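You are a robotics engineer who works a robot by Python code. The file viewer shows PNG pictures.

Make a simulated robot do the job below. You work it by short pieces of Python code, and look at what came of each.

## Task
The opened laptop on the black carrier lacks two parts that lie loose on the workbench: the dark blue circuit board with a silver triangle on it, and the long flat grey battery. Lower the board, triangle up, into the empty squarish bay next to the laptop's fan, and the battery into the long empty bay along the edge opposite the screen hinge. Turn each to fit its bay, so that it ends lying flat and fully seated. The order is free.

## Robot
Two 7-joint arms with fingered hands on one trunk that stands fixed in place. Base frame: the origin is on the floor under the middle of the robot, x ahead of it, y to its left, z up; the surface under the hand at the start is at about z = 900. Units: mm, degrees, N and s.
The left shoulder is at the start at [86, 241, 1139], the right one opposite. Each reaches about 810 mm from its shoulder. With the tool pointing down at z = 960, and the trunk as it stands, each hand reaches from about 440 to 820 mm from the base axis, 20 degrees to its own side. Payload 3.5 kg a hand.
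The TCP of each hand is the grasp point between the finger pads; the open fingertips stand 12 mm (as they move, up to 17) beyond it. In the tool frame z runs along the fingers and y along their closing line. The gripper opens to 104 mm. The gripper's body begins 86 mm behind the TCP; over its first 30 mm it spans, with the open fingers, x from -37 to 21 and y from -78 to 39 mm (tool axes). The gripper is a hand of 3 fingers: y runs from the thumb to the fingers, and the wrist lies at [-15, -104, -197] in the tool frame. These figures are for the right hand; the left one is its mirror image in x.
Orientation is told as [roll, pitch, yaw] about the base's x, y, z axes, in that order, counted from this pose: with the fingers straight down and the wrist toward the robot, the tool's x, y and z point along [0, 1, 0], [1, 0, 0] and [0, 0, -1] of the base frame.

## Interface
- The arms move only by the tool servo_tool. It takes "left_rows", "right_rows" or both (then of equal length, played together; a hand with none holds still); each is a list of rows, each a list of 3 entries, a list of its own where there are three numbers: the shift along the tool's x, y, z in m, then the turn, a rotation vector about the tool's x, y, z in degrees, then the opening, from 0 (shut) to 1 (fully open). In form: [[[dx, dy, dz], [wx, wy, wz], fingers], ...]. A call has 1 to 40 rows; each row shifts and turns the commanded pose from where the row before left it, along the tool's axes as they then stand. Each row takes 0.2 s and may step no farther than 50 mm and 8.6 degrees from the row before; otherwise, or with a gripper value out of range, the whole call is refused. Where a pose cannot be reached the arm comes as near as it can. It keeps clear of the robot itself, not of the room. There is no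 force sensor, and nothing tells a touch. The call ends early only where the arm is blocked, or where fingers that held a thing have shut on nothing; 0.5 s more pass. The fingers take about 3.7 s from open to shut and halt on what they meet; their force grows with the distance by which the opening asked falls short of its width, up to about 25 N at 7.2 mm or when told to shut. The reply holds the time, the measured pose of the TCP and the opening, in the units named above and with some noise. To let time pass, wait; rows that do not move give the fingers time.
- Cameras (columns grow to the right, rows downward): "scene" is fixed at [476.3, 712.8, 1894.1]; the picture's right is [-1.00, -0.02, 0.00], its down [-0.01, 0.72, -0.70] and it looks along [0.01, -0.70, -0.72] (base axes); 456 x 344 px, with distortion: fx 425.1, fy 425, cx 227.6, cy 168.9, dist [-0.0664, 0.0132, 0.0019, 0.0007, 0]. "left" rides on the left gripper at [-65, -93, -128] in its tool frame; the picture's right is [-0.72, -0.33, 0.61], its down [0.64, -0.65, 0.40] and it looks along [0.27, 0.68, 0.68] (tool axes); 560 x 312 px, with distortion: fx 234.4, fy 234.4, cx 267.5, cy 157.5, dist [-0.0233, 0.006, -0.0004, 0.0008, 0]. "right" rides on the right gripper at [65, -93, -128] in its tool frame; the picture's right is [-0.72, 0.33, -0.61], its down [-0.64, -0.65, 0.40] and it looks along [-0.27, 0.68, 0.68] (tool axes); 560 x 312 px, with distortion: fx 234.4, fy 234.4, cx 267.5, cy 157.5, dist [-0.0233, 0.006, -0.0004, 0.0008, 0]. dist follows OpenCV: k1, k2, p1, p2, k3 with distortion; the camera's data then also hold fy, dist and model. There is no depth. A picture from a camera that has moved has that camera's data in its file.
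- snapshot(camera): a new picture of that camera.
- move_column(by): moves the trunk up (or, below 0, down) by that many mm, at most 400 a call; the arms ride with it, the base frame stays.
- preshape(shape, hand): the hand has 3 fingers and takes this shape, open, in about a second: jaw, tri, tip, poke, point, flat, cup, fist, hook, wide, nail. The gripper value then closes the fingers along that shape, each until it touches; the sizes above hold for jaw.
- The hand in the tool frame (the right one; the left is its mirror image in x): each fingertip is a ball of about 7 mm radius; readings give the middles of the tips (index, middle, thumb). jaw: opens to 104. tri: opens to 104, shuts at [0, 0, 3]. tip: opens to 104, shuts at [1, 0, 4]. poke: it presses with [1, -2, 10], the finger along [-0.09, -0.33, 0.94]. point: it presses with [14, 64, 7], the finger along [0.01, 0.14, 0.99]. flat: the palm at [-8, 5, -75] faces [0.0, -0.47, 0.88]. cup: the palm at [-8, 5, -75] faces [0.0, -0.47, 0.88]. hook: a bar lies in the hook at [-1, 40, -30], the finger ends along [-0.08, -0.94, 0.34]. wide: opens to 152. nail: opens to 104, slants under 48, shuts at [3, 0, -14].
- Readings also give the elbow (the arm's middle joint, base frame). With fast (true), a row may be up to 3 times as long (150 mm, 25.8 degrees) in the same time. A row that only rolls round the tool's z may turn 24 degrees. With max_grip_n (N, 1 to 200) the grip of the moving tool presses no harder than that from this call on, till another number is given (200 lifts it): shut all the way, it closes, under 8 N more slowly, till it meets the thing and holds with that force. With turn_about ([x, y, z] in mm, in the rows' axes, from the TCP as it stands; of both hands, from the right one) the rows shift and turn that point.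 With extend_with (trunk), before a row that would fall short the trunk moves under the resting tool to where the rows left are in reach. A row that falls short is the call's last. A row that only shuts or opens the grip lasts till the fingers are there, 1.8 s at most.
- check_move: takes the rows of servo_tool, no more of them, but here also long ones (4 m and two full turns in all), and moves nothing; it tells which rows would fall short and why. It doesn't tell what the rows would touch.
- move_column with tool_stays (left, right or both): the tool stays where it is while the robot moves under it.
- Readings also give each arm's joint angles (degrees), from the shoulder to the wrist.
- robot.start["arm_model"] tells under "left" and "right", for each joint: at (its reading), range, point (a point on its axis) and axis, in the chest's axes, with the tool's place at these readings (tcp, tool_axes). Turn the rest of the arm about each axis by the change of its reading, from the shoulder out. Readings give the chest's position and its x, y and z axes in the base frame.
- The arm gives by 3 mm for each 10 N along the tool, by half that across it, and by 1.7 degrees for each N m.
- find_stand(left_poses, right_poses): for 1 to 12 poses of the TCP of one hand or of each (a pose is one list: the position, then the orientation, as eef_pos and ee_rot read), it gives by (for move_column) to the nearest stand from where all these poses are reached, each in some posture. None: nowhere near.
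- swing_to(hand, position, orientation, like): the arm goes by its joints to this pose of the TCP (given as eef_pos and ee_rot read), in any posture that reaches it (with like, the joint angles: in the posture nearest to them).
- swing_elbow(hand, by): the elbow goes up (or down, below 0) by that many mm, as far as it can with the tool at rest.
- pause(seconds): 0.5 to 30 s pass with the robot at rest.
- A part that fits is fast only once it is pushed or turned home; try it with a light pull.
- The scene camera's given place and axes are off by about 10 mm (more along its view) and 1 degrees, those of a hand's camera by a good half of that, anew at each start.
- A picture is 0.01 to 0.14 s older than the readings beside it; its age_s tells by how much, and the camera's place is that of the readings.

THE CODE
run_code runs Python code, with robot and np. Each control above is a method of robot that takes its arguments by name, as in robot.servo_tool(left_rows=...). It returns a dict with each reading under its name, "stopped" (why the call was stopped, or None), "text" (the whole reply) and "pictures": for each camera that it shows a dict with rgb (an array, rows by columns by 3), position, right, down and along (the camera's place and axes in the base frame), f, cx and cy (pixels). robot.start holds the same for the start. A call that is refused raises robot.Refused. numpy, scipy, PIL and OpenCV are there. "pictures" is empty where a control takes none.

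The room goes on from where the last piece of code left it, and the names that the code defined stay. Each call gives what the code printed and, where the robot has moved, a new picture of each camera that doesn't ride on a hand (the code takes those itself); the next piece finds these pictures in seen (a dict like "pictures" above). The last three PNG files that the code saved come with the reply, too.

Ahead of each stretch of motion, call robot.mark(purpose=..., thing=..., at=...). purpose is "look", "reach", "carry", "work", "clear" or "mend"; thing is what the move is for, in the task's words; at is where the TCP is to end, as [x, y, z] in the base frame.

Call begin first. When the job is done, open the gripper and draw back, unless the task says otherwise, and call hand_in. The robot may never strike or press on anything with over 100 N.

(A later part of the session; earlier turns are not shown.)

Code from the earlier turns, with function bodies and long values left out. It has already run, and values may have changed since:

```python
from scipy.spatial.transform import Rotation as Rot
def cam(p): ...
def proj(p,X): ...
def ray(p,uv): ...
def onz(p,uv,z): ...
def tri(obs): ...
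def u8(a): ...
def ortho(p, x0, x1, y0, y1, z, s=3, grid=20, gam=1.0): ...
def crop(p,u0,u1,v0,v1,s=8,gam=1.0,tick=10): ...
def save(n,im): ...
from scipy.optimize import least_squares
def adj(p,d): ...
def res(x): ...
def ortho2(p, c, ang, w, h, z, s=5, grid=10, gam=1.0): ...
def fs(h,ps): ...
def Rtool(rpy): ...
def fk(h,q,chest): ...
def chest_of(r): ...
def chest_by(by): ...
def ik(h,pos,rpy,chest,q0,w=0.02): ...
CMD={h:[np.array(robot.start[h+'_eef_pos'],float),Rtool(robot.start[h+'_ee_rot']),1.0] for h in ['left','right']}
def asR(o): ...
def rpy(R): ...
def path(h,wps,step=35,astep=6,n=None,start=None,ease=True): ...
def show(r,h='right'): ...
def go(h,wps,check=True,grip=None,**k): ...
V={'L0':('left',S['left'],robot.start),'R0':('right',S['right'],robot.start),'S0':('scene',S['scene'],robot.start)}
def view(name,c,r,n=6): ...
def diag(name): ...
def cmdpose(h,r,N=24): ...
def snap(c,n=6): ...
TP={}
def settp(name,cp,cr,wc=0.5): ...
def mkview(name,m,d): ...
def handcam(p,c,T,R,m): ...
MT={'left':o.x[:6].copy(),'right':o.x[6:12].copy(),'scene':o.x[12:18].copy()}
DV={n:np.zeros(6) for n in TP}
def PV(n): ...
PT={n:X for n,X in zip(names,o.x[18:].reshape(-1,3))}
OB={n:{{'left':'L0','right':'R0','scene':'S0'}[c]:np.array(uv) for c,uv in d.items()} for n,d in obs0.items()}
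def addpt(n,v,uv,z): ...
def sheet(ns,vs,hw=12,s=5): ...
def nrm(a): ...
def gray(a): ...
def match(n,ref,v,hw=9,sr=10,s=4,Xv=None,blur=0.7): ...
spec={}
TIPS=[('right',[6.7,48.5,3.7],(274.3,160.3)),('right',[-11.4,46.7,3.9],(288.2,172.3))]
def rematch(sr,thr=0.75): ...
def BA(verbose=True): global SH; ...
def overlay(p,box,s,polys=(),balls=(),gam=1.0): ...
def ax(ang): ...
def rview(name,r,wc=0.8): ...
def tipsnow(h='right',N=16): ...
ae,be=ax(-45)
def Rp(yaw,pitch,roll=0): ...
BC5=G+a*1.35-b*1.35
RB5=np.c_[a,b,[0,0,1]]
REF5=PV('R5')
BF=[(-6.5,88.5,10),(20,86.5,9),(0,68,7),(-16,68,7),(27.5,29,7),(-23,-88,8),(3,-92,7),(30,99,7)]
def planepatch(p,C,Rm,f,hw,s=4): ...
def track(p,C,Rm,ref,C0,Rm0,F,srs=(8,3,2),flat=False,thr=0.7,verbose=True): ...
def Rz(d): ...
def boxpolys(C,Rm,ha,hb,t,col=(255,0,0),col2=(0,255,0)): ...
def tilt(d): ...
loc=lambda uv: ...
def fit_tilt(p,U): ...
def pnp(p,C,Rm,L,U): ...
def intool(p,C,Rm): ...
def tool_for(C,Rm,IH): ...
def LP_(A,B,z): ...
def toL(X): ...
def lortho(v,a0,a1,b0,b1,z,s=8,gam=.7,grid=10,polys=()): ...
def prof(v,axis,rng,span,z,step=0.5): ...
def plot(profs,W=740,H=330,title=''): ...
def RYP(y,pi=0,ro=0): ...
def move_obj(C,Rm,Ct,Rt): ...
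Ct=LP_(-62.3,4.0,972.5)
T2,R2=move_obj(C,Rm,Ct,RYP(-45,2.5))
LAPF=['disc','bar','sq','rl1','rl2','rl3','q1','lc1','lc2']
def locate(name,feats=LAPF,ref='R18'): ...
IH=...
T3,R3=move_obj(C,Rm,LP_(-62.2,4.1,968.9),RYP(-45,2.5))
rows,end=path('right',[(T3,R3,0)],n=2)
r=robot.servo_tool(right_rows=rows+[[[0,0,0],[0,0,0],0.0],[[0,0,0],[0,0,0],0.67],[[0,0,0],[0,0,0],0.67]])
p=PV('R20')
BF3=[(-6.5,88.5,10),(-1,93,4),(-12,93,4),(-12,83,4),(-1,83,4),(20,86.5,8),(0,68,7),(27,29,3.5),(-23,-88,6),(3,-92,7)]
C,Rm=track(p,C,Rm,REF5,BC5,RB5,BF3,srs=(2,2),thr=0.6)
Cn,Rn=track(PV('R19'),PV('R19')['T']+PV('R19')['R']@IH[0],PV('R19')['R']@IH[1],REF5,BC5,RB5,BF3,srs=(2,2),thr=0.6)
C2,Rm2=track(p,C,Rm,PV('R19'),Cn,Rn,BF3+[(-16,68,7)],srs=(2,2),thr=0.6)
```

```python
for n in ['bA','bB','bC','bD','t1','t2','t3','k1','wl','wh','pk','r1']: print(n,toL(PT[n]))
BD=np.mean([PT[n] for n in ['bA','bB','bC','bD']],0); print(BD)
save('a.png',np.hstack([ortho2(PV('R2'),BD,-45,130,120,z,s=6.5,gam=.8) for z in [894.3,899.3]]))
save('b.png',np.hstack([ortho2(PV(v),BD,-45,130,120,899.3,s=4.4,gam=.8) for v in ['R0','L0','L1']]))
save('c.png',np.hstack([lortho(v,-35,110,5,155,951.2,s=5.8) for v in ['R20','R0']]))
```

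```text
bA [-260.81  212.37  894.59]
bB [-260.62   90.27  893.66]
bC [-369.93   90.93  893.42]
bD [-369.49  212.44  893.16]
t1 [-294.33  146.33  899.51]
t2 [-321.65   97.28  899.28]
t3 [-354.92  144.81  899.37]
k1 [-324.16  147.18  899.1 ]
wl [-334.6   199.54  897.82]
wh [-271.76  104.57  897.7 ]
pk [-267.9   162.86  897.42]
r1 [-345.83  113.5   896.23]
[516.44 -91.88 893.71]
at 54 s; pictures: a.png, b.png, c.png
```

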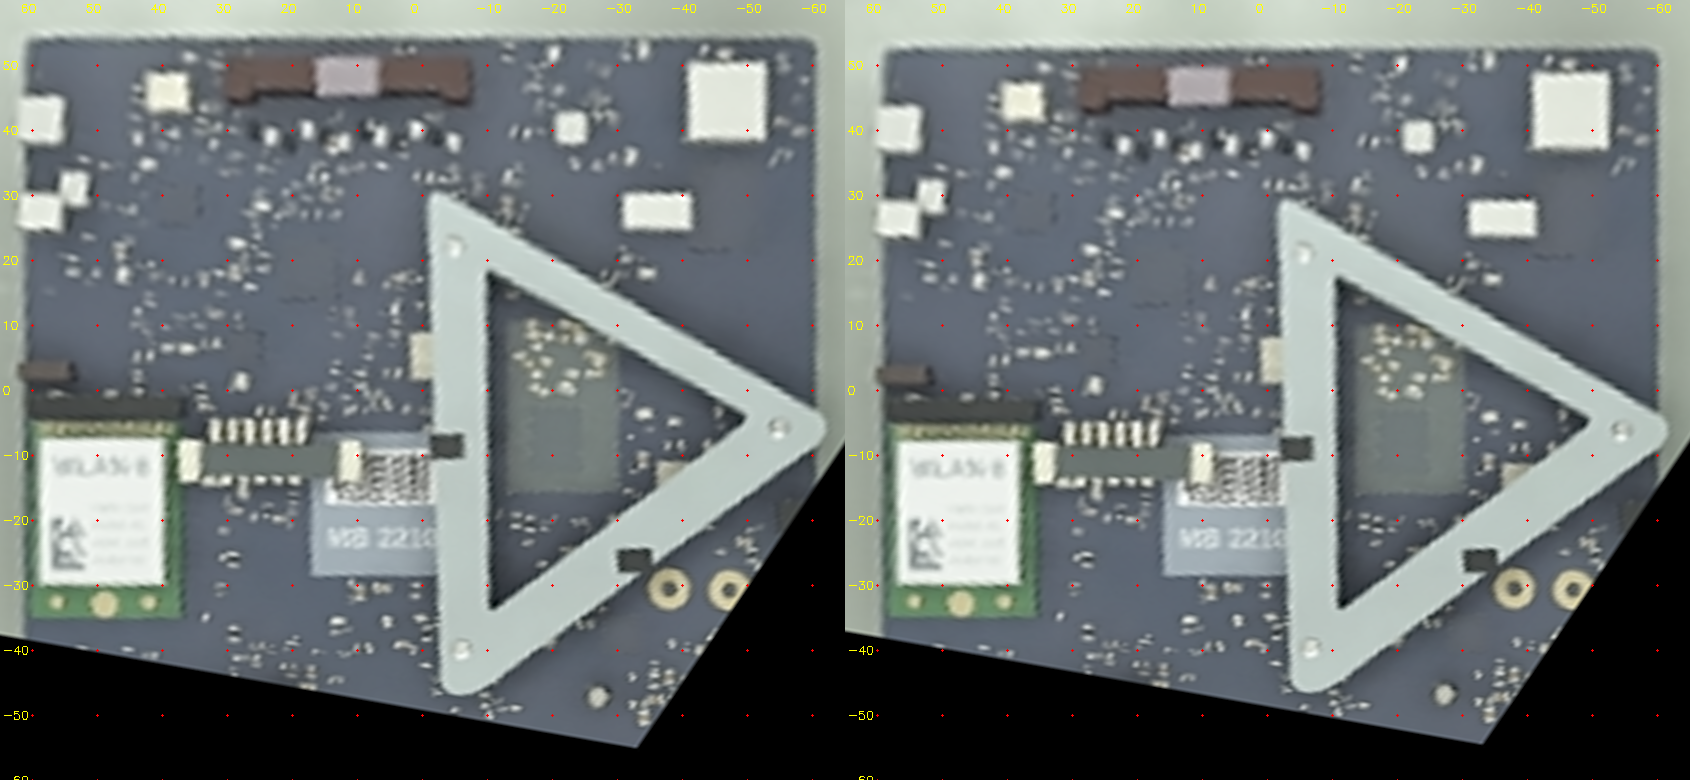

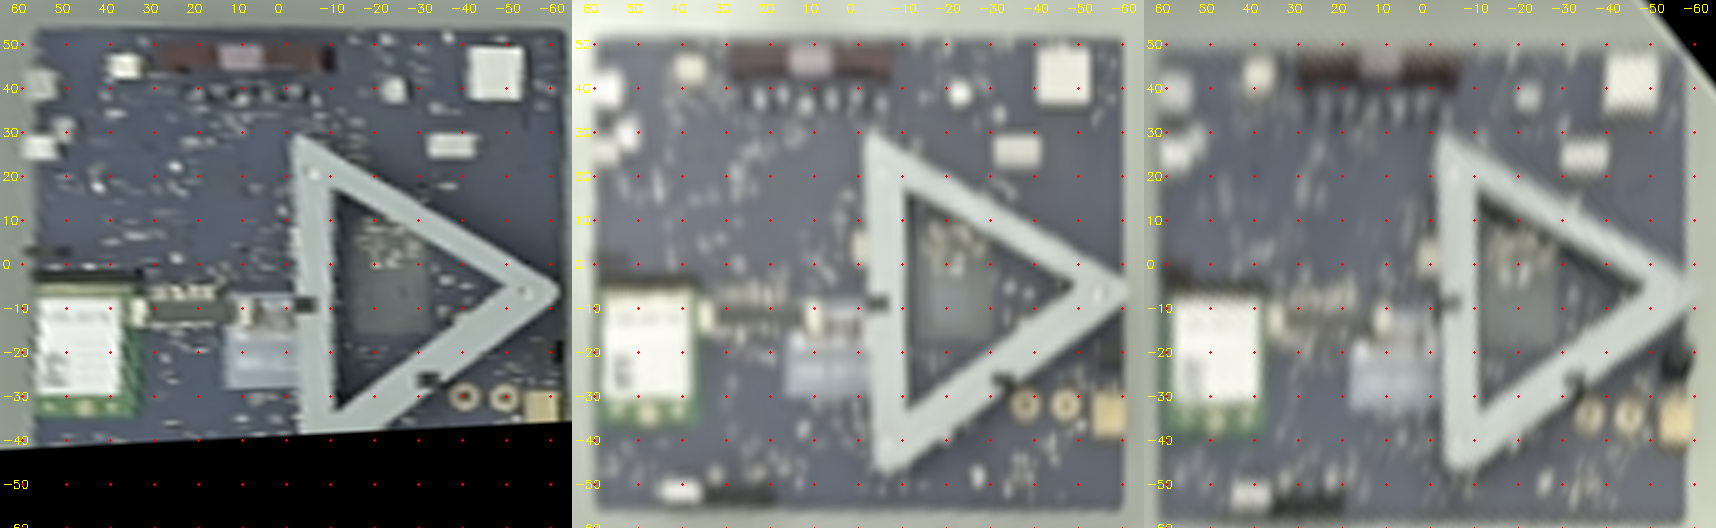

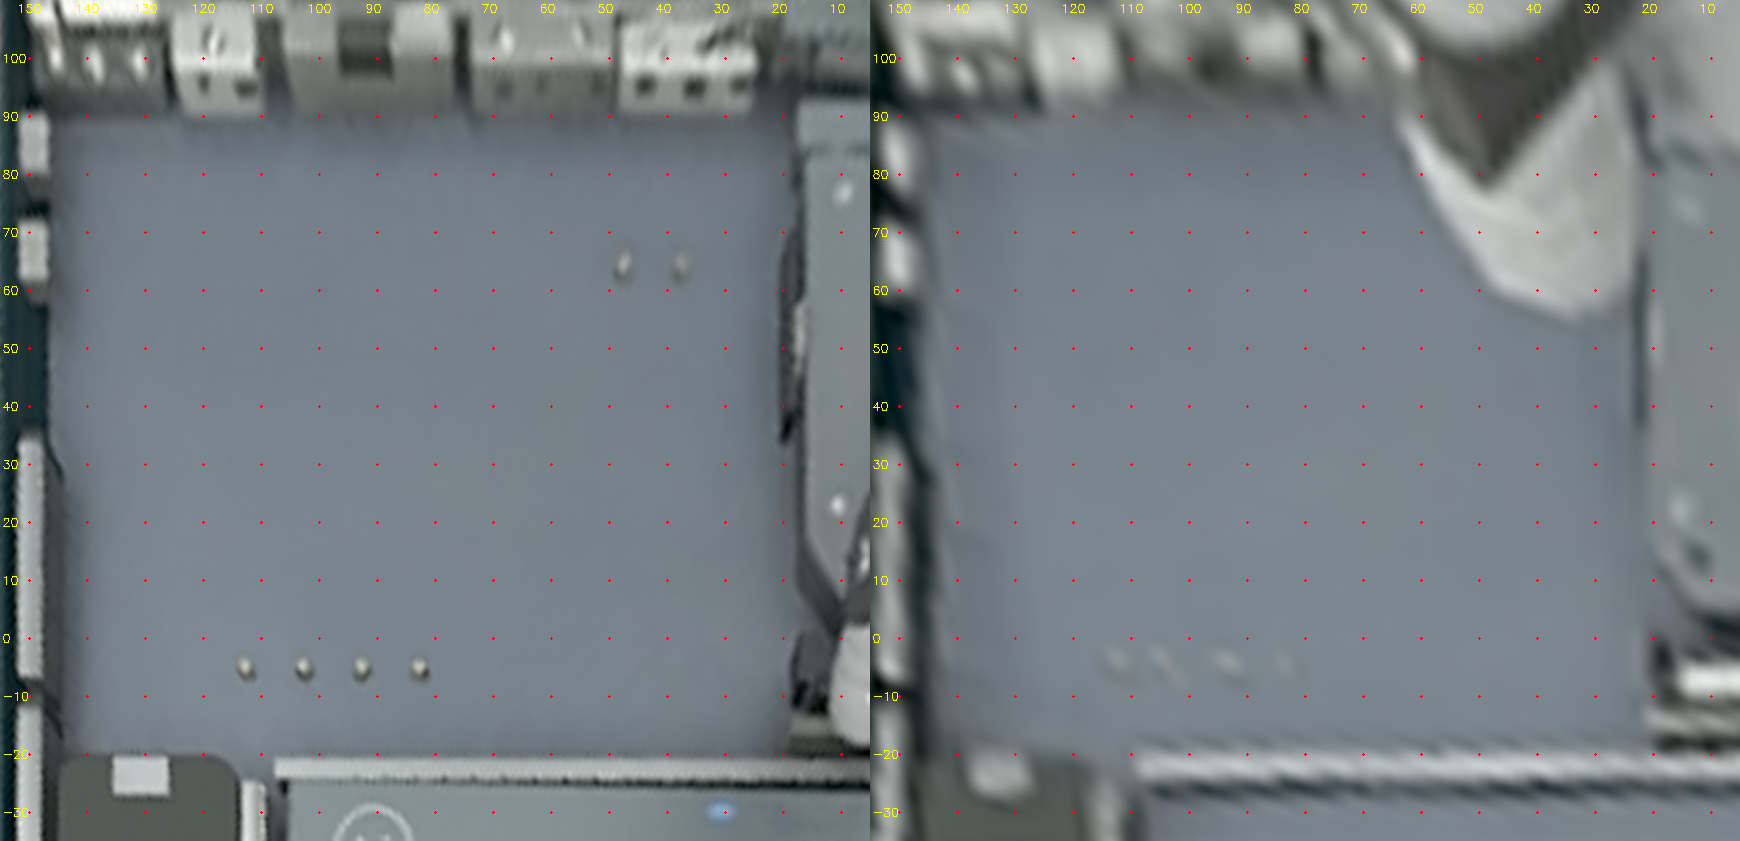

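```python
off=PV('R20')['T']-CMD['right'][0]; print(off)
Pp=LP_(-57,6,0)-off*[1,1,0]; Rq=Rtool([0,0,-45.1])
robot.mark(purpose='work',thing='battery',at=(Pp+[0,0,962]).round(1).tolist())
r1,e1=path('right',[(CMD['right'][0]+[0,0,3],CMD['right'][1],0.67)],n=1)
e1[2]=0.27
r2,e2=path('right',[(Pp+[0,0,973],Rq,0.27)],n=6,start=e1)
r3,e3=path('right',[(Pp+[0,0,967.5],Rq,0.27),(Pp+[0,0,961.5],Rq,0.27)],n=5,start=e2)
r=robot.servo_tool(right_rows=r1+r2+r3+[[[0,0,0],[0,0,0],0.27]]); CMD['right']=e3; show(r)
rview('R21',r,0); locate('R21')
C21,Rm21=track(PV('R21'),C2,Rm2,PV('R20'),C2,Rm2,BF3+[(-16,68,7)],srs=(3,2),thr=0.6); print(toL(C21))
if not r['stopped']:
    U1=Pp+[0,0,1000]+be*25-ae*10
    robot.mark(purpose='clear',thing='battery',at=U1.round(1).tolist())
    r=go('right',[(Pp+[0,0,975],Rq,0.27),(U1,(0,0,-38),0.27)],n=4)
    rview('R22',r,0.3); locate('R22')
    C22,Rm22=track(PV('R22'),C2,Rm2,PV('R20'),C2,Rm2,BF3+[(-16,68,7)],srs=(3,2),thr=0.6); print(toL(C22))
    save('a.png',np.vstack([lortho(v,-105,-15,-130,160,957,s=5) for v in ['R20','R21','R22']]))
    save('b.png',crop(PV('R22'),0,420,0,312,3.5,gam=.75))
```

```text
[1.53 0.49 0.19]
stopped None t 57.2 right [596.4, -377.0, 968.4] [0.4, -0.1, -44.9] w 27.9 tips [[6.3, 20.4, 4.1], [-11.4, 20.4, 4.1], [0.0, -21.5, 2.5]] 
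  q [133.3, 58.6, -91.1, 101.2, 68.3, -102.6, 80.1] elbow [305.7, -483.5, 1079.7] chest [118.9, 1.5, 1012.3]
R21 cmd [ 594.61 -377.84  961.5 ] fk [ 596.85 -376.55  968.71] [  0.39  -0.11 -44.99]
locate R21 [-1.24  0.54  0.25  0.02  0.   -0.06] ['disc', 'bar', 'sq', 'rl1', 'rl2', 'rl3', 'q1', 'lc1', 'lc2'] 0.07
track [ 591.   -375.27  956.41] yaw,pitch,roll [-46.45  -1.24  -0.17] rms 0.2 [0.97, 0.98, 0.97, 0.99, 0.99, 0.98, 0.99, 0.98, 0.62, 0.64, 0.99]
[-62.11   3.84 956.41]
stopped None t 58.4 right [609.4, -354.3, 1000.7] [-0.1, 0.2, -37.9] w 28.5 tips [[6.3, 20.4, 4.1], [-10.3, 22.5, 4.0], [0.0, -21.5, 2.5]] 
  q [136.4, 54.3, -90.2, 96.7, 71.6, -101.7, 73.1] elbow [315.2, -468.1, 1095.6] chest [118.5, 1.1, 1012.9]
R22 cmd [ 605.21 -353.1  1000.  ] fk [ 606.73 -352.57 1000.67] [  0.01   0.26 -37.84]
locate R22 [-0.27 -0.24 -0.07  0.    0.02  0.  ] ['disc', 'bar', 'sq', 'rl1', 'rl2', 'rl3', 'q1', 'lc1', 'lc2'] 0.08
track [ 590.68 -375.    956.55] yaw,pitch,roll [-46.52  -0.83   0.04] rms 0.05 [0.96, 0.97, 0.99, 0.99, 0.99, 0.96, 0.98, 0.96, 0.01, 0.65, 0.93]
[-62.52   3.8  956.55]
at 58 s; pictures: scene, a.png, b.png
```

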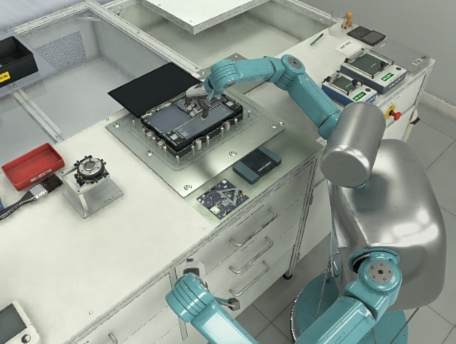

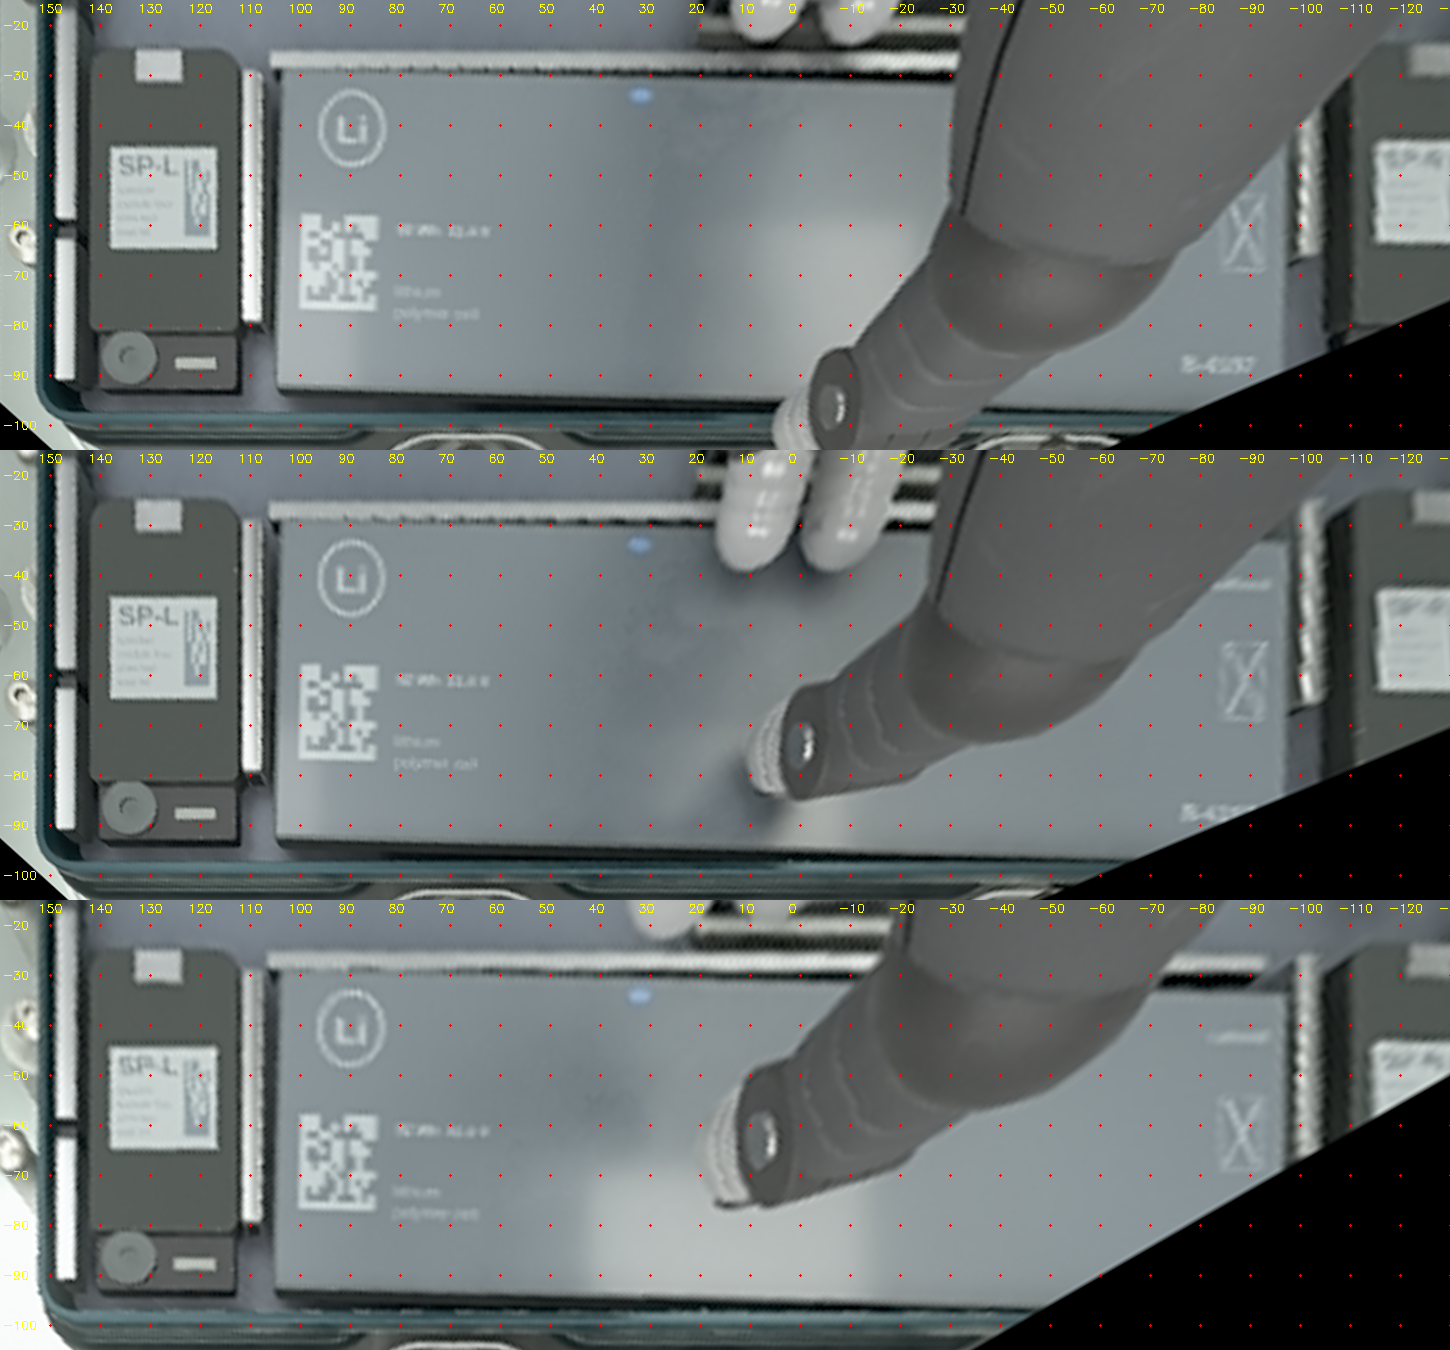

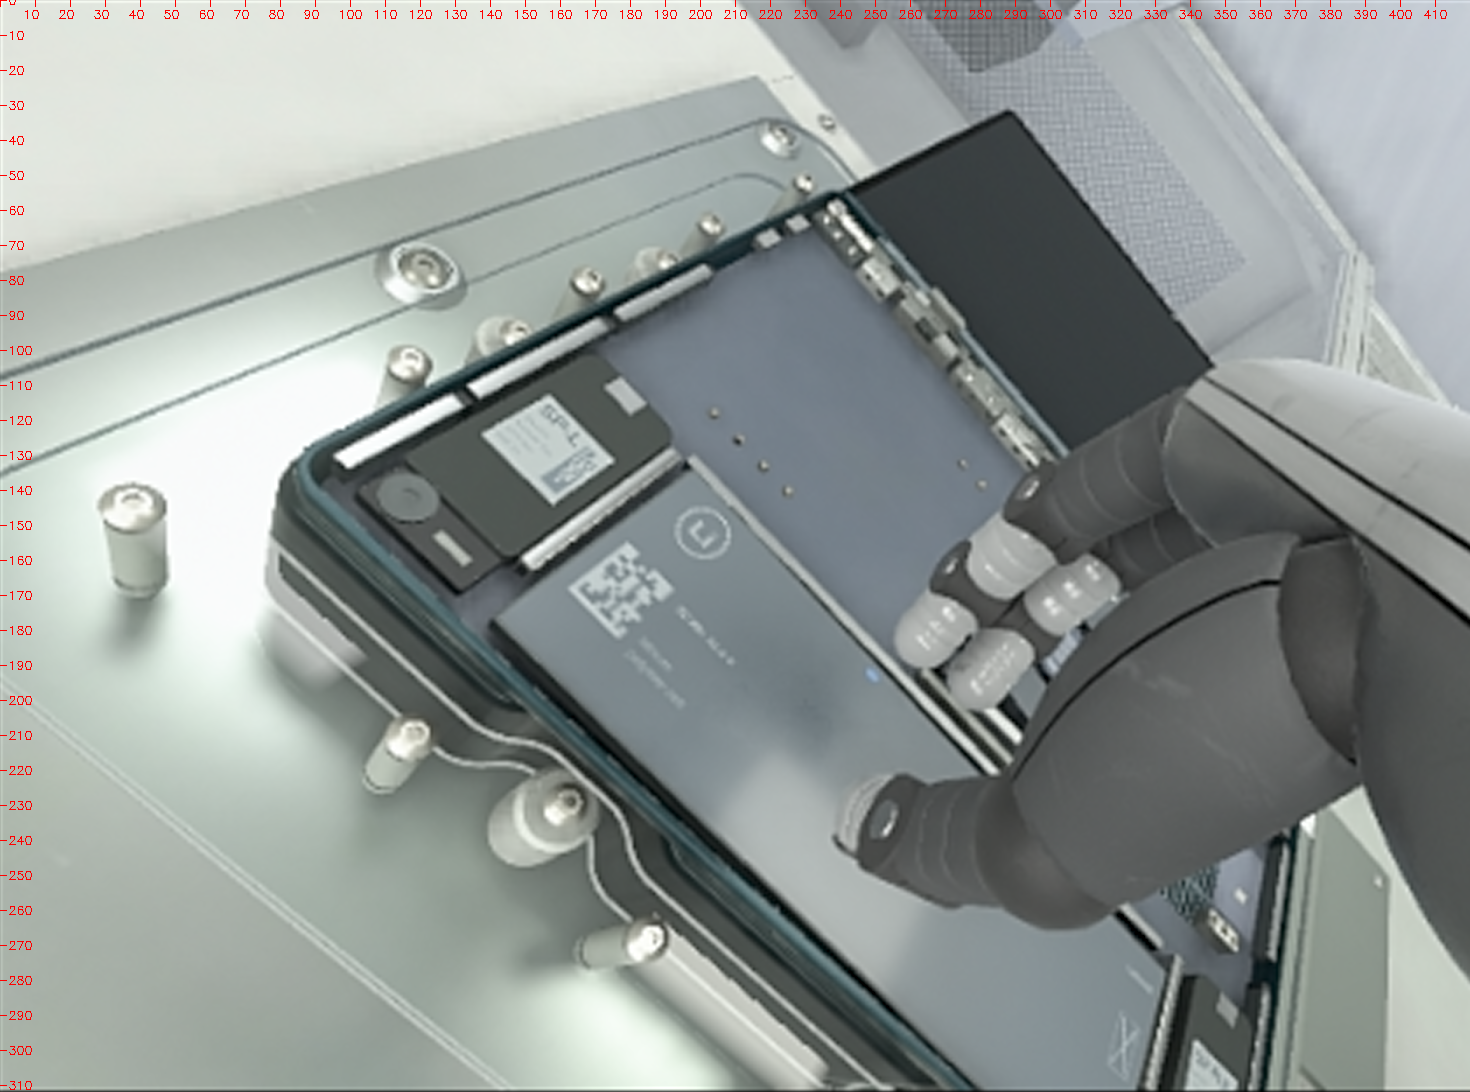

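```python
BAR=BD+ae*(-1.5)+be*(-6.7); BAR[2]=0
BAY=LP_(33.3-1.5,81.8-6.7,0)
for lean in [0,5,9]:
    Rg=Rot.from_rotvec(-be*np.radians(lean)).as_matrix()@Rtool([0,0,45.8])
    rr,_=path('right',[((560,-220,1000),(0,0,5),.2),(BAR+[0,0,925],Rg,.2),(BAR+[0,0,886],Rg,.2),(BAR+[0,0,960],Rg,.2),(BAY+[0,0,975],Rg,.2),(BAY+[0,0,944],Rg,.2)],n=40,ease=False)
    print(lean,robot.check_move(right_rows=rr)['text'])
    q=np.array(r['right_joint angles'])
    for P in [BAR+[0,0,886],BAY+[0,0,975],BAY+[0,0,944]]:
        q,e,el=ik('right',P,rpy(Rg),chest_of(r),q); print('   ',q.round(0),round(e,1),el.round(0))
```

```text
0 right hand would fall short: row 39 (row 39: the arm is stretched; short by 5.0 mm and 0.0 degrees; another posture of the arm reaches the last pose; with extend_with the robot looks for a place from which the rows are in reach)
right fingertips at the last pose, as now bent (base frame): [[720.0, -372.0, 940.0], [733.0, -383.0, 940.0], [694.0, -407.0, 941.0]]
    [119.  48. -85. 123.  82. -65.  34.] 0.0 [ 358. -443. 1045.]
    [126.  29. -71.  11.  99. -91. -59.] 1.7 [ 400. -363. 1092.]
    [119.  37. -70.  27. 101. -87. -53.] 0.0 [ 390. -398. 1061.]
5 every row is in reach
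right fingertips at the last pose, as now bent (base frame): [[720.0, -372.0, 939.0], [733.0, -383.0, 941.0], [694.0, -407.0, 941.0]]
    [121.  46. -86. 126.  78. -67.  37.] 0.0 [ 362. -437. 1053.]
    [122.  40. -71.  36.  99. -86. -49.] 0.0 [ 379. -411. 1070.]
    [118.  43. -71.  42.  99. -82. -47.] 0.0 [ 372. -426. 1050.]
9 every row is in reach
right fingertips at the last pose, as now bent (base frame): [[721.0, -373.0, 939.0], [734.0, -383.0, 941.0], [695.0, -407.0, 941.0]]
    [122.  45. -88. 127.  75. -69.  39.] 0.0 [ 366. -431. 1060.]
    [121.  44. -72.  45.  97. -82. -46.] 0.0 [ 368. -428. 1063.]
    [117.  47. -72.  51.  98. -78. -44.] 0.0 [ 361. -439. 1045.]
at 58 s; pictures: scene
```

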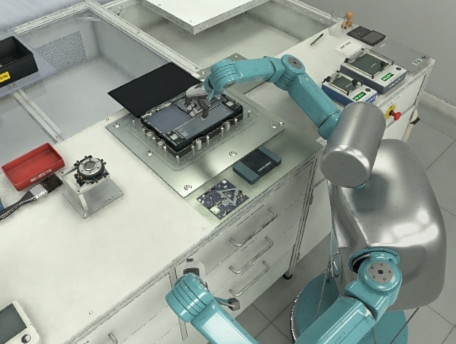

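```python
Rg=Rot.from_rotvec(-be*np.radians(4)).as_matrix()@Rtool([0,0,45.8])
HB=BAR+[0,0,925]-Rg@np.array([3,0,-14])
robot.mark(purpose='reach',thing='circuit board',at=HB.round(1).tolist())
r=robot.preshape(shape='nail',hand='right'); show(r)
r=go('right',[((560,-225,995),(0,0,5),.17),(HB+[3,-12,35],Rg,.17),(HB,Rg,.17)],n=18,start=[CMD['right'][0],CMD['right'][1],.17],step=25)
if r:
    rview('R23',r,0.3); view('S23','scene',r); view('L23','left',r); print(tipsnow())
    T,R=TP['R23']; balls=[(T+R@np.array(t),7) for t in r['right_fingertips']]
    save('b.png',overlay(PV('R23'),(100,440,60,312),4.3,balls=balls,polys=boxpolys(BD,Rz(-45),54.6,60.9,0)))
    save('a.png',crop(V['S23'][1],185,265,140,225,12)); save('c.png',crop(V['L23'][1],0,560,0,312,2.6,tick=50))
```

```text
stopped None t 59.3 right [609.3, -354.5, 1000.4] [0.0, 0.2, -38.1] w 98.1 tips [[0.3, 56.3, 2.8], [-8.2, -3.0, -43.0], [-0.6, -57.9, 2.4]] 
  q [136.4, 54.4, -90.2, 96.8, 71.5, -101.7, 73.2] elbow [315.5, -471.6, 1096.8] chest [118.4, 1.1, 1012.9]
stopped None t 63.4 right [515.5, -97.1, 912.5] [-4.0, 0.3, 46.0] w 17.2 tips [[3.8, 16.2, -14.0], [-9.4, -4.5, -47.1], [3.0, -16.6, -15.4]] 
  q [122.2, 45.7, -83.4, 122.5, 83.1, -69.3, 33.9] elbow [361.7, -436.2, 1062.1] chest [118.4, 1.1, 1013.2]
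R23 cmd [513.48 -98.34 911.24] fk [514.23 -96.57 911.19] [-3.9   0.31 45.91]
[[  1.71  16.67 -13.87]
 [-10.34  -3.3  -46.96]
 [  1.61 -16.34 -14.89]]
at 63 s; pictures: scene, b.png, a.png, c.png
```

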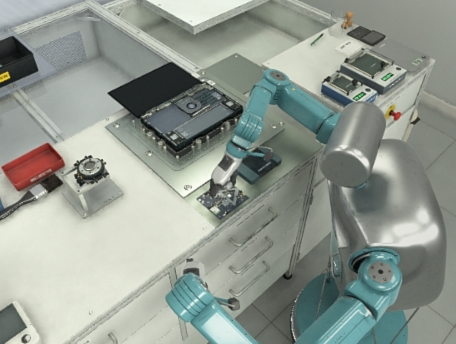

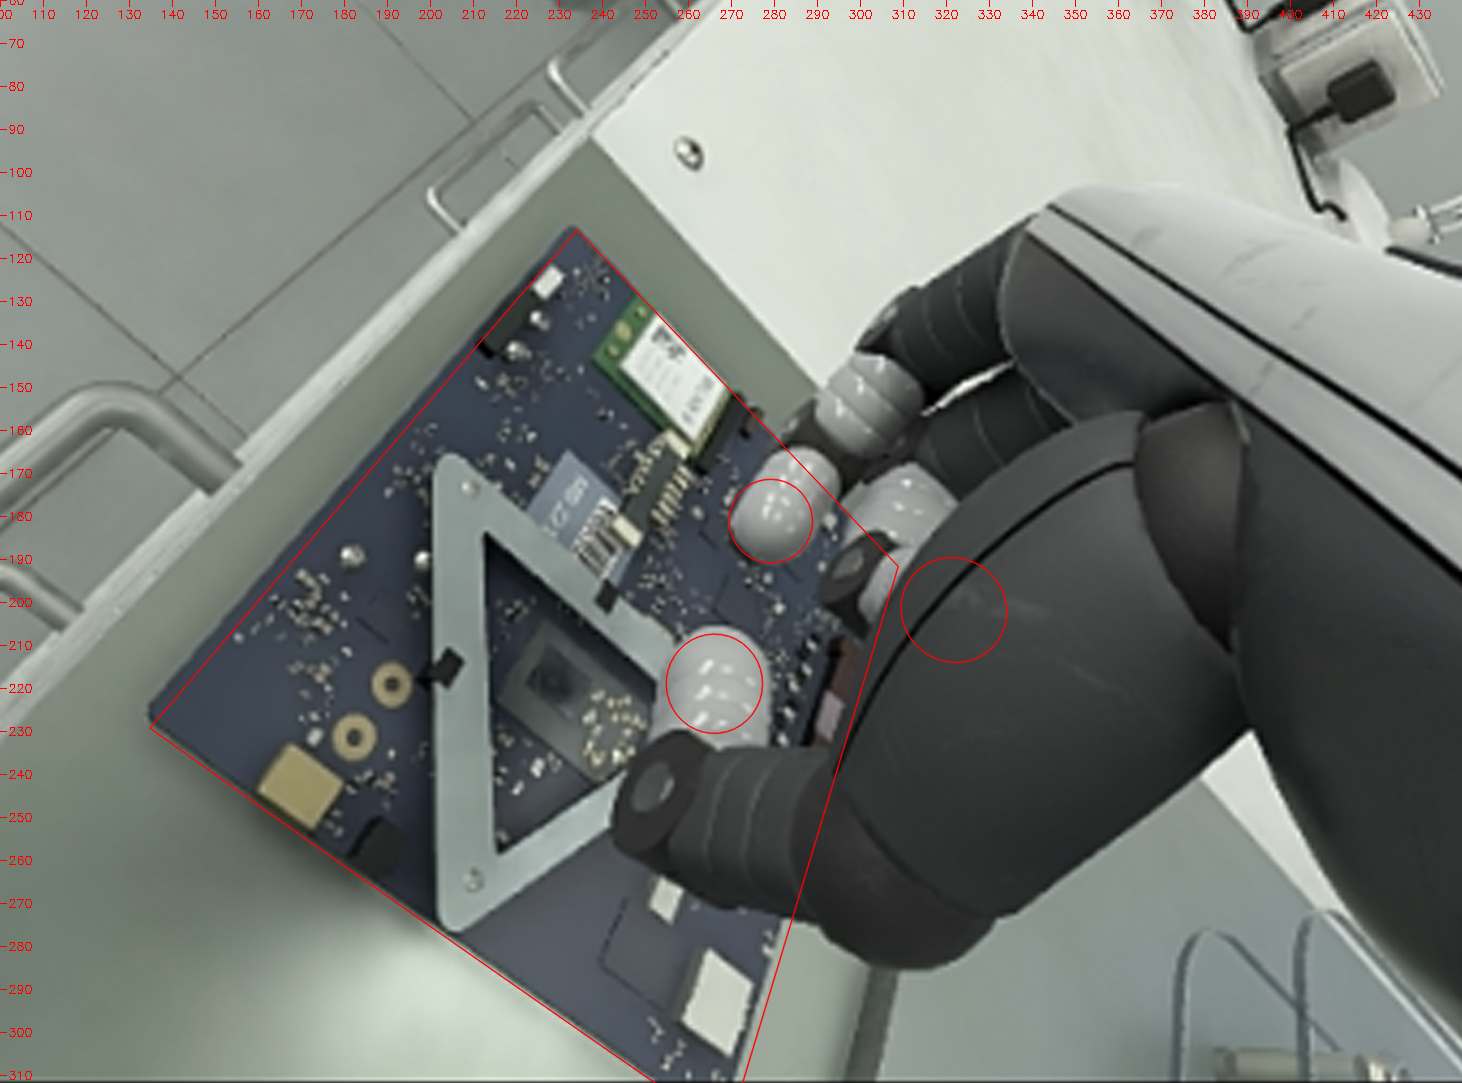

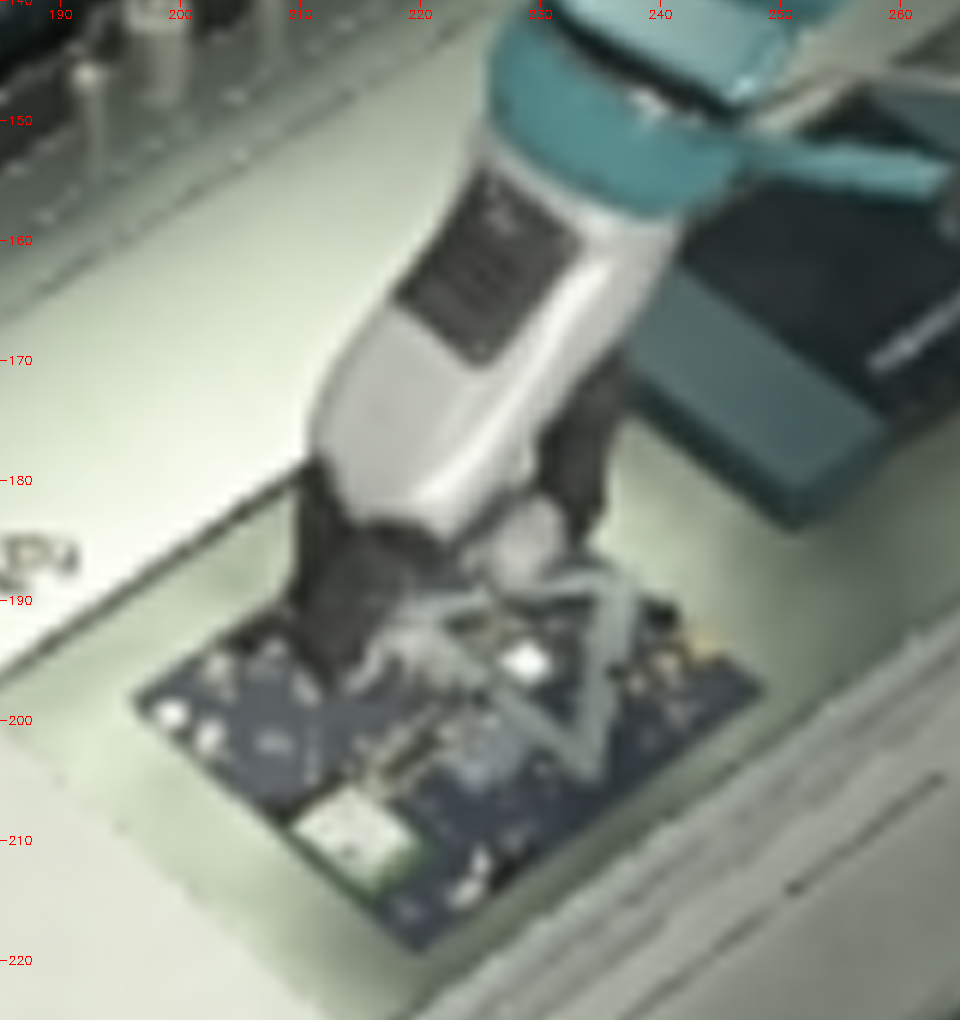

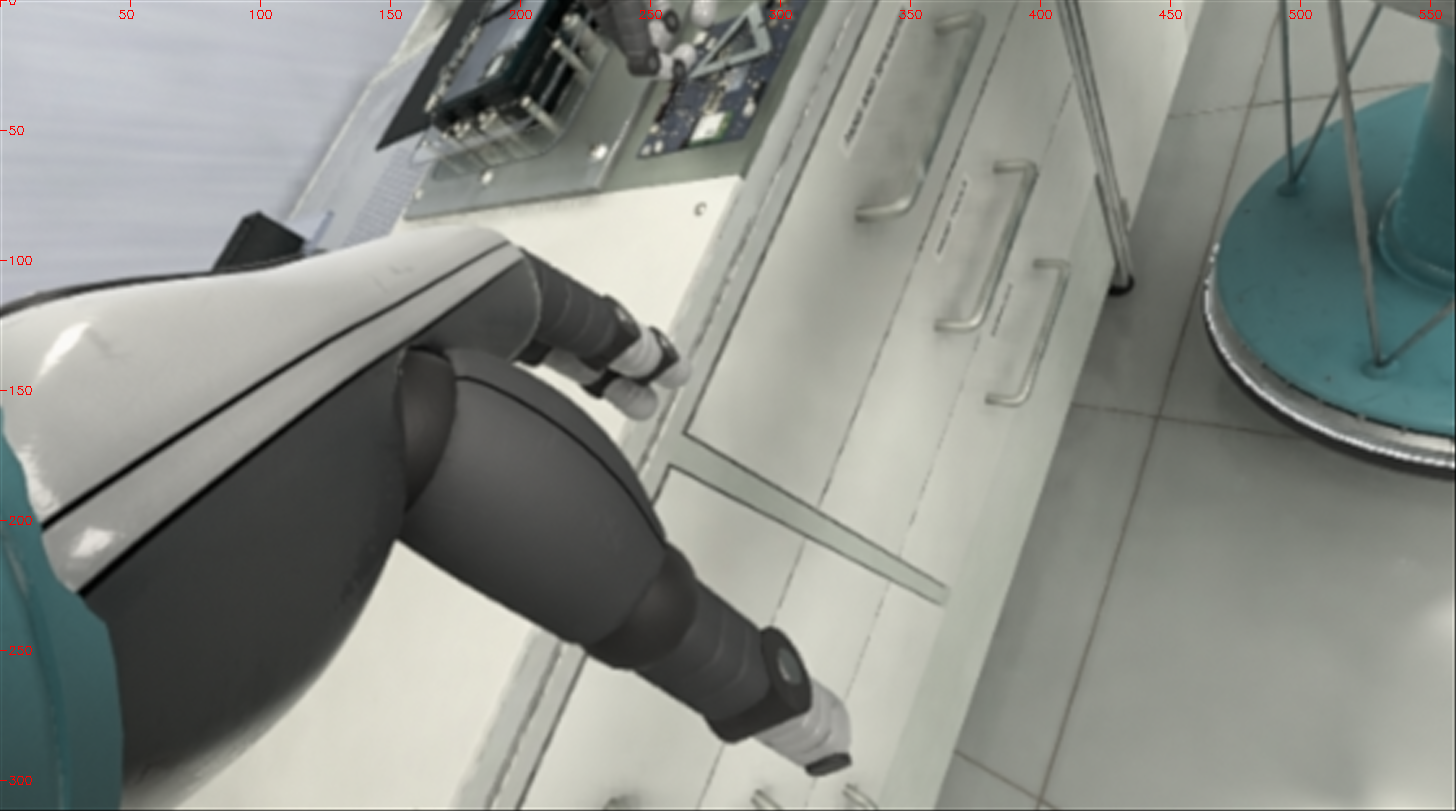

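```python
for n in ['r1','t2','t3','k1','k2','wl','wh','bC','bD']:
    spec[n]=(spec[n][0],spec[n][1]+['R23'],spec[n][2])
for n in LAPF: spec[n]=(spec[n][0],spec[n][1]+['R20','R22'],spec[n][2])
addpt('mb','R23',(232,178),894.5); spec['mb']=('R23',['R1','R2'],6)
addpt('cpu','R23',(241,228),895); spec['cpu']=('R23',['R1','R2'],4)
addpt('sm1','R23',(172,201),894.5); spec['sm1']=('R23',['R1','L0'],6)
addpt('sm2','R23',(218,153),894.5); spec['sm2']=('R23',['R1','R2'],5)
TIPS+=[('right',[3.3,16.3,-14.0],(278.2,181.7)),('right',[3.0,-16.5,-15.2],(266,218))]
rematch(3); BA(False); print(MT,DV['R23'])
for n in ['bA','bB','bC','bD','t1','t2','t3','k1','wl','wh','r1','mb','cpu','sm1','sm2','lc1','lc2']: print(n,toL(PT[n]),{v:(proj(PV(v),PT[n])-uv).round(1).tolist() for v,uv in OB[n].items() if v in('R23','R2','R20')})
BD=np.mean([PT[n] for n in ['bA','bB','bC','bD']],0); print(BD,PT['blue'])
zt=np.mean([PT[n][2] for n in ['t1','t2','t3','k1']]); zp=PT['mb'][2]; print(zt,zp)
save('a.png',np.hstack([ortho2(PV(v),BD,-45,130,120,zt,s=6.5,gam=.8) for v in ['R2','R23']]))
save('b.png',np.hstack([ortho2(PV(v),BD,-45,130,120,zp,s=6.5,gam=.8) for v in ['R2','R23']]))
```

```text
{'left': array([-3.28,  0.99, -1.42,  0.87,  0.19, -0.02]), 'right': array([ 0.81, -2.36, -2.03, -0.16, -0.2 ,  0.57]), 'scene': array([  2.33,   3.16, -14.46,   1.35,   0.54,   0.61])} [ 0.36 -0.41  0.19 -0.   -0.01 -0.  ]
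bA [-261.78  212.31  894.91] {'R2': [0.1, -0.1]}
bB [-261.34   89.96  893.99] {'R2': [-0.2, 0.1]}
bC [-370.83   90.18  893.24] {'R23': [0.1, -0.0]}
bD [-370.85  212.3   894.16] {'R23': [-0.1, 0.0]}
t1 [-295.21  146.05  899.76] {'R2': [-0.0, -0.0]}
t2 [-322.48   96.87  899.8 ] {'R2': [-0.1, -0.0], 'R23': [-0.1, 0.0]}
t3 [-355.93  144.41  899.73] {'R2': [-0.0, -0.0], 'R23': [0.0, 0.1]}
k1 [-325.13  146.88  899.25] {'R2': [-0.1, 0.0], 'R23': [0.1, 0.2]}
wl [-335.67  199.36  897.7 ] {'R2': [0.0, 0.0], 'R23': [0.2, -0.1]}
wh [-272.45  104.23  897.65] {'R2': [0.0, 0.0], 'R23': [0.1, -0.0]}
r1 [-346.66  112.97  897.85] {'R2': [0.2, 0.0], 'R23': [-0.4, -0.2]}
mb [-338.5   158.22  894.87] {'R23': [-0.0, -0.0], 'R2': [-0.0, 0.1]}
cpu [-312.79  130.05  896.38] {'R23': [0.0, 0.0], 'R2': [-0.1, -0.0]}
sm1 [-363.27  114.24  895.52] {'R23': [0.0, 0.1]}
sm2 [-359.06  166.09  895.37] {'R23': [0.0, 0.0]}
lc1 [-64.87 138.18 957.51] {'R20': [0.0, 0.0]}
lc2 [-45.11 138.03 957.67] {'R20': [-0.0, -0.0]}
[515.52 -91.41 894.07] [719.15  87.45 898.11]
899.637090053415 894.8675000125177
at 63 s; pictures: a.png, b.png
```

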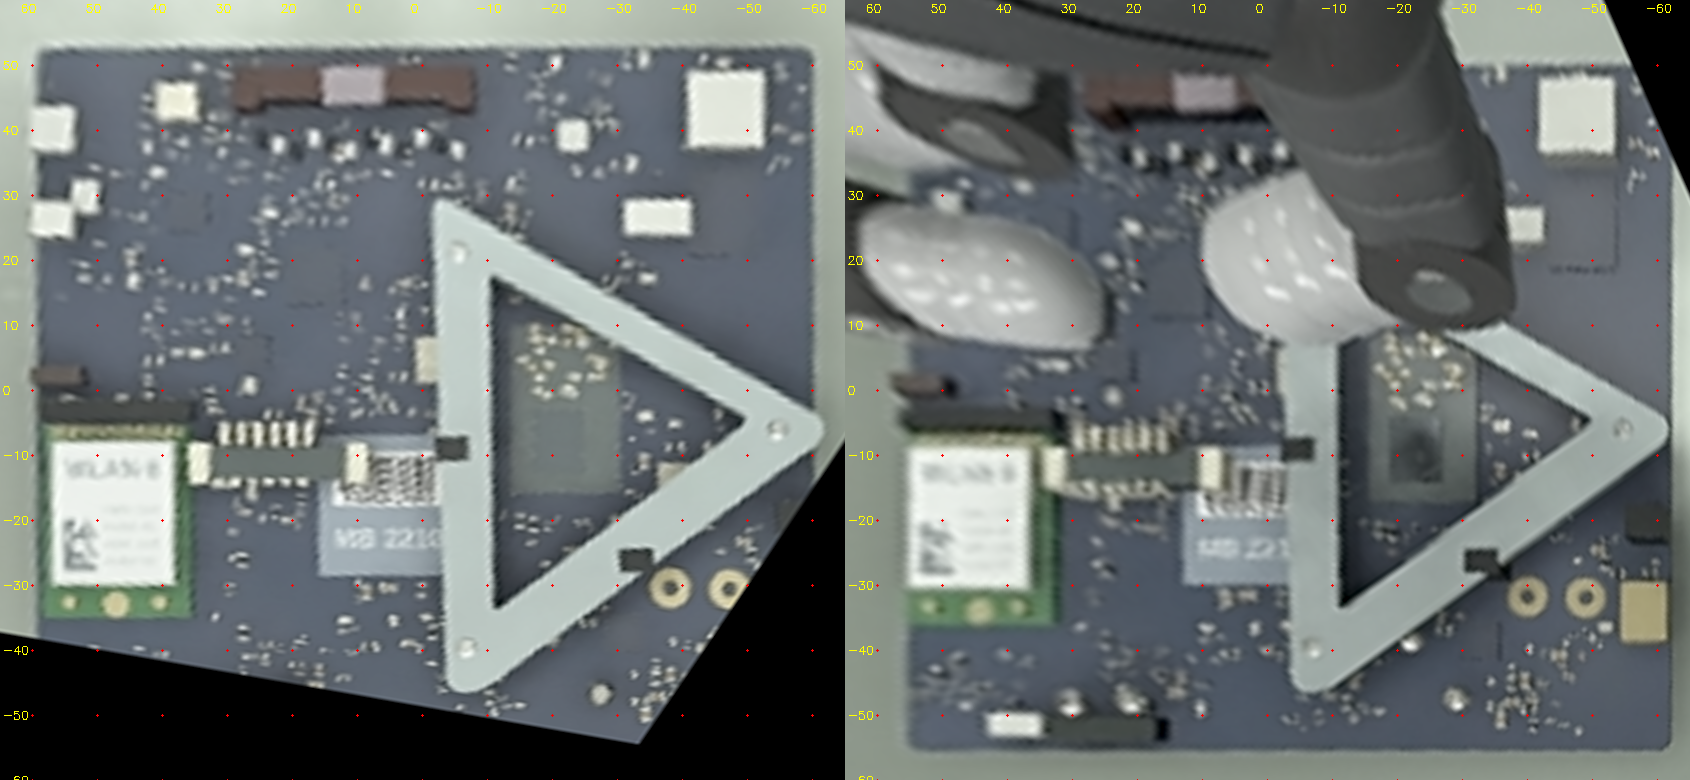

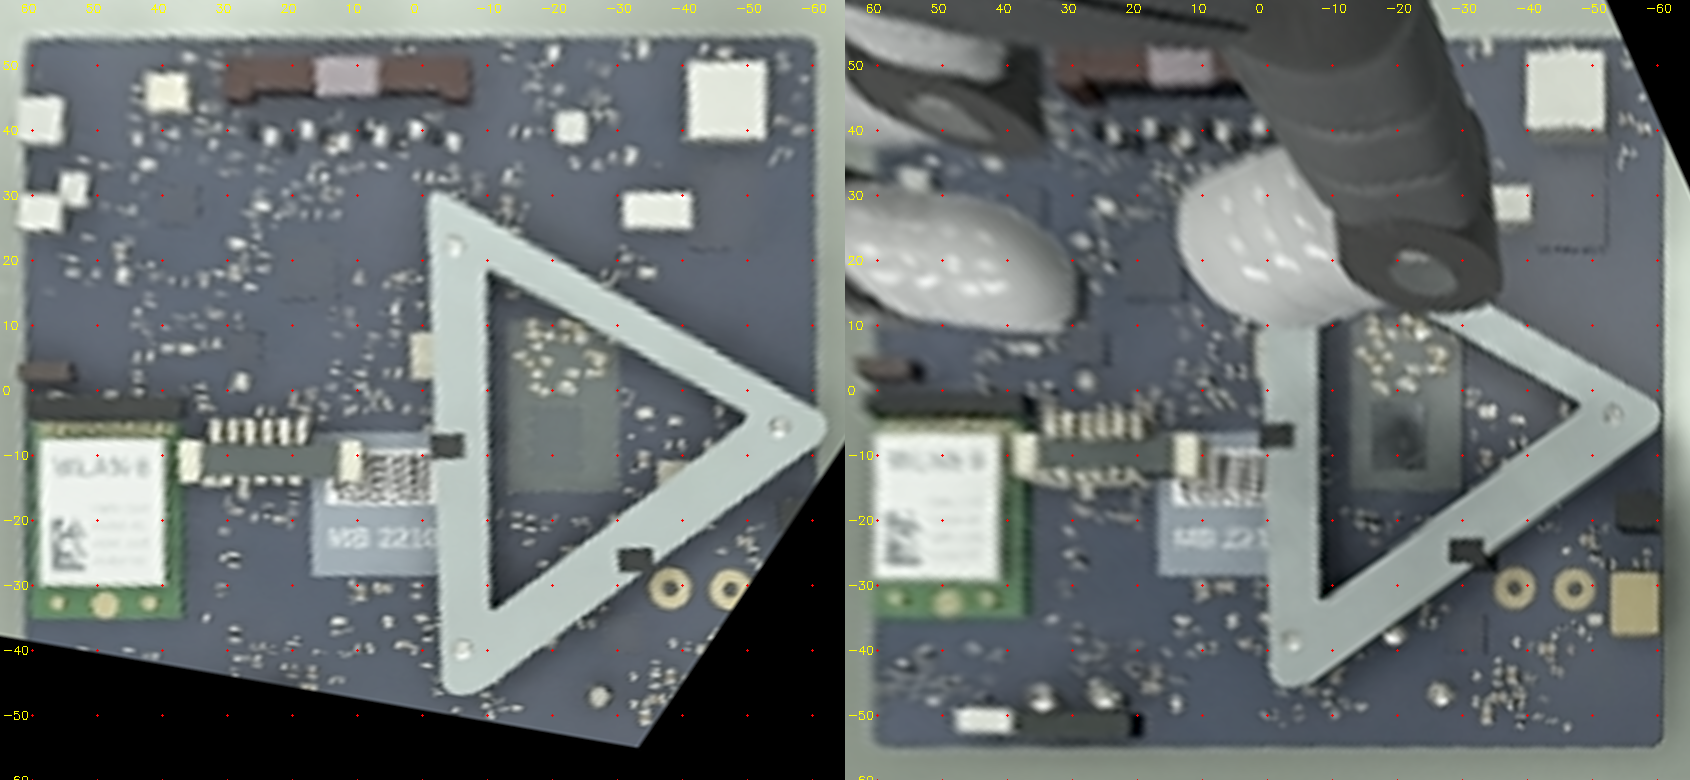

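```python
BD[2]=zp; REFB=PV('R23'); RBD=Rz(-45)
DF=[(-20,48,12,2.8),(-23,8,6,0),(-39.5,-7,6,4.75),(-6,-54,6,4.75),(-26,-33,5,4.5),(-30.5,-43,8,2.9),(44,-47,8,2.8),(-47,-37,6,0.4),(-43,15,5,0.4),(-51,57,6,0),(-51,-57,6,0),(-46,53,5,0.3)]
DF=[(f[0],f[1],f[2],f[3]) for f in DF]
off=REFB['T']-CMD['right'][0]; print(off)
BAR=BD+ae*(-1.5)+be*(-6.9); BAR[2]=901.6
GB=BAR-Rg@np.array([3.0,0,-14.5])-off
robot.mark(purpose='reach',thing='circuit board',at=GB.round(1).tolist())
r=go('right',[(GB+[0,0,9],Rg,.17),(GB,Rg,.17)],step=6)
rview('R24',r,0); view('L24','left',r); view('S24','scene',r)
p=PV('R24'); C,Rm=track(p,BD,RBD,REFB,BD,RBD,DF,srs=(4,2,2)); IB=intool(p,C,Rm)
print('bar top in tool',p['R'].T@(C+Rm@np.array([-1.5,-6.9,4.75])-p['T']))
save('b.png',crop(p,130,370,70,312,5.5)); save('a.png',crop(V['L24'][1],225,315,0,75,14)); save('c.png',crop(V['S24'][1],185,265,150,225,12))
```

```text
[1.16 0.71 0.42]
stopped None t 65.0 right [511.0, -99.8, 887.9] [-4.0, 0.2, 45.9] w 17.2 tips [[3.8, 16.2, -14.0], [-9.4, -4.5, -47.1], [3.0, -16.6, -15.4]] 
  q [119.4, 46.6, -84.7, 124.8, 79.2, -67.7, 35.4] elbow [364.0, -439.9, 1049.2] chest [118.2, 1.2, 1013.2]
R24 cmd [511.28 -98.74 886.92] fk [510.79 -97.22 887.96] [-3.89  0.28 46.  ]
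track [514.5  -90.73 894.83] yaw,pitch,roll [-44.91   0.09  -0.09] rms 0.12 [0.99, 0.94, 0.98, 0.61, 0.99, 0.97, 0.96, 0.94, 0.85, 0.96, 0.99, 0.66]
in tool [ 1.95  7.73 -7.07] rel yaw,pitch,roll [-90.87   4.03   0.1 ]
bar top in tool [  3.22   0.84 -11.9 ]
at 65 s; pictures: scene, b.png, a.png, c.png
```

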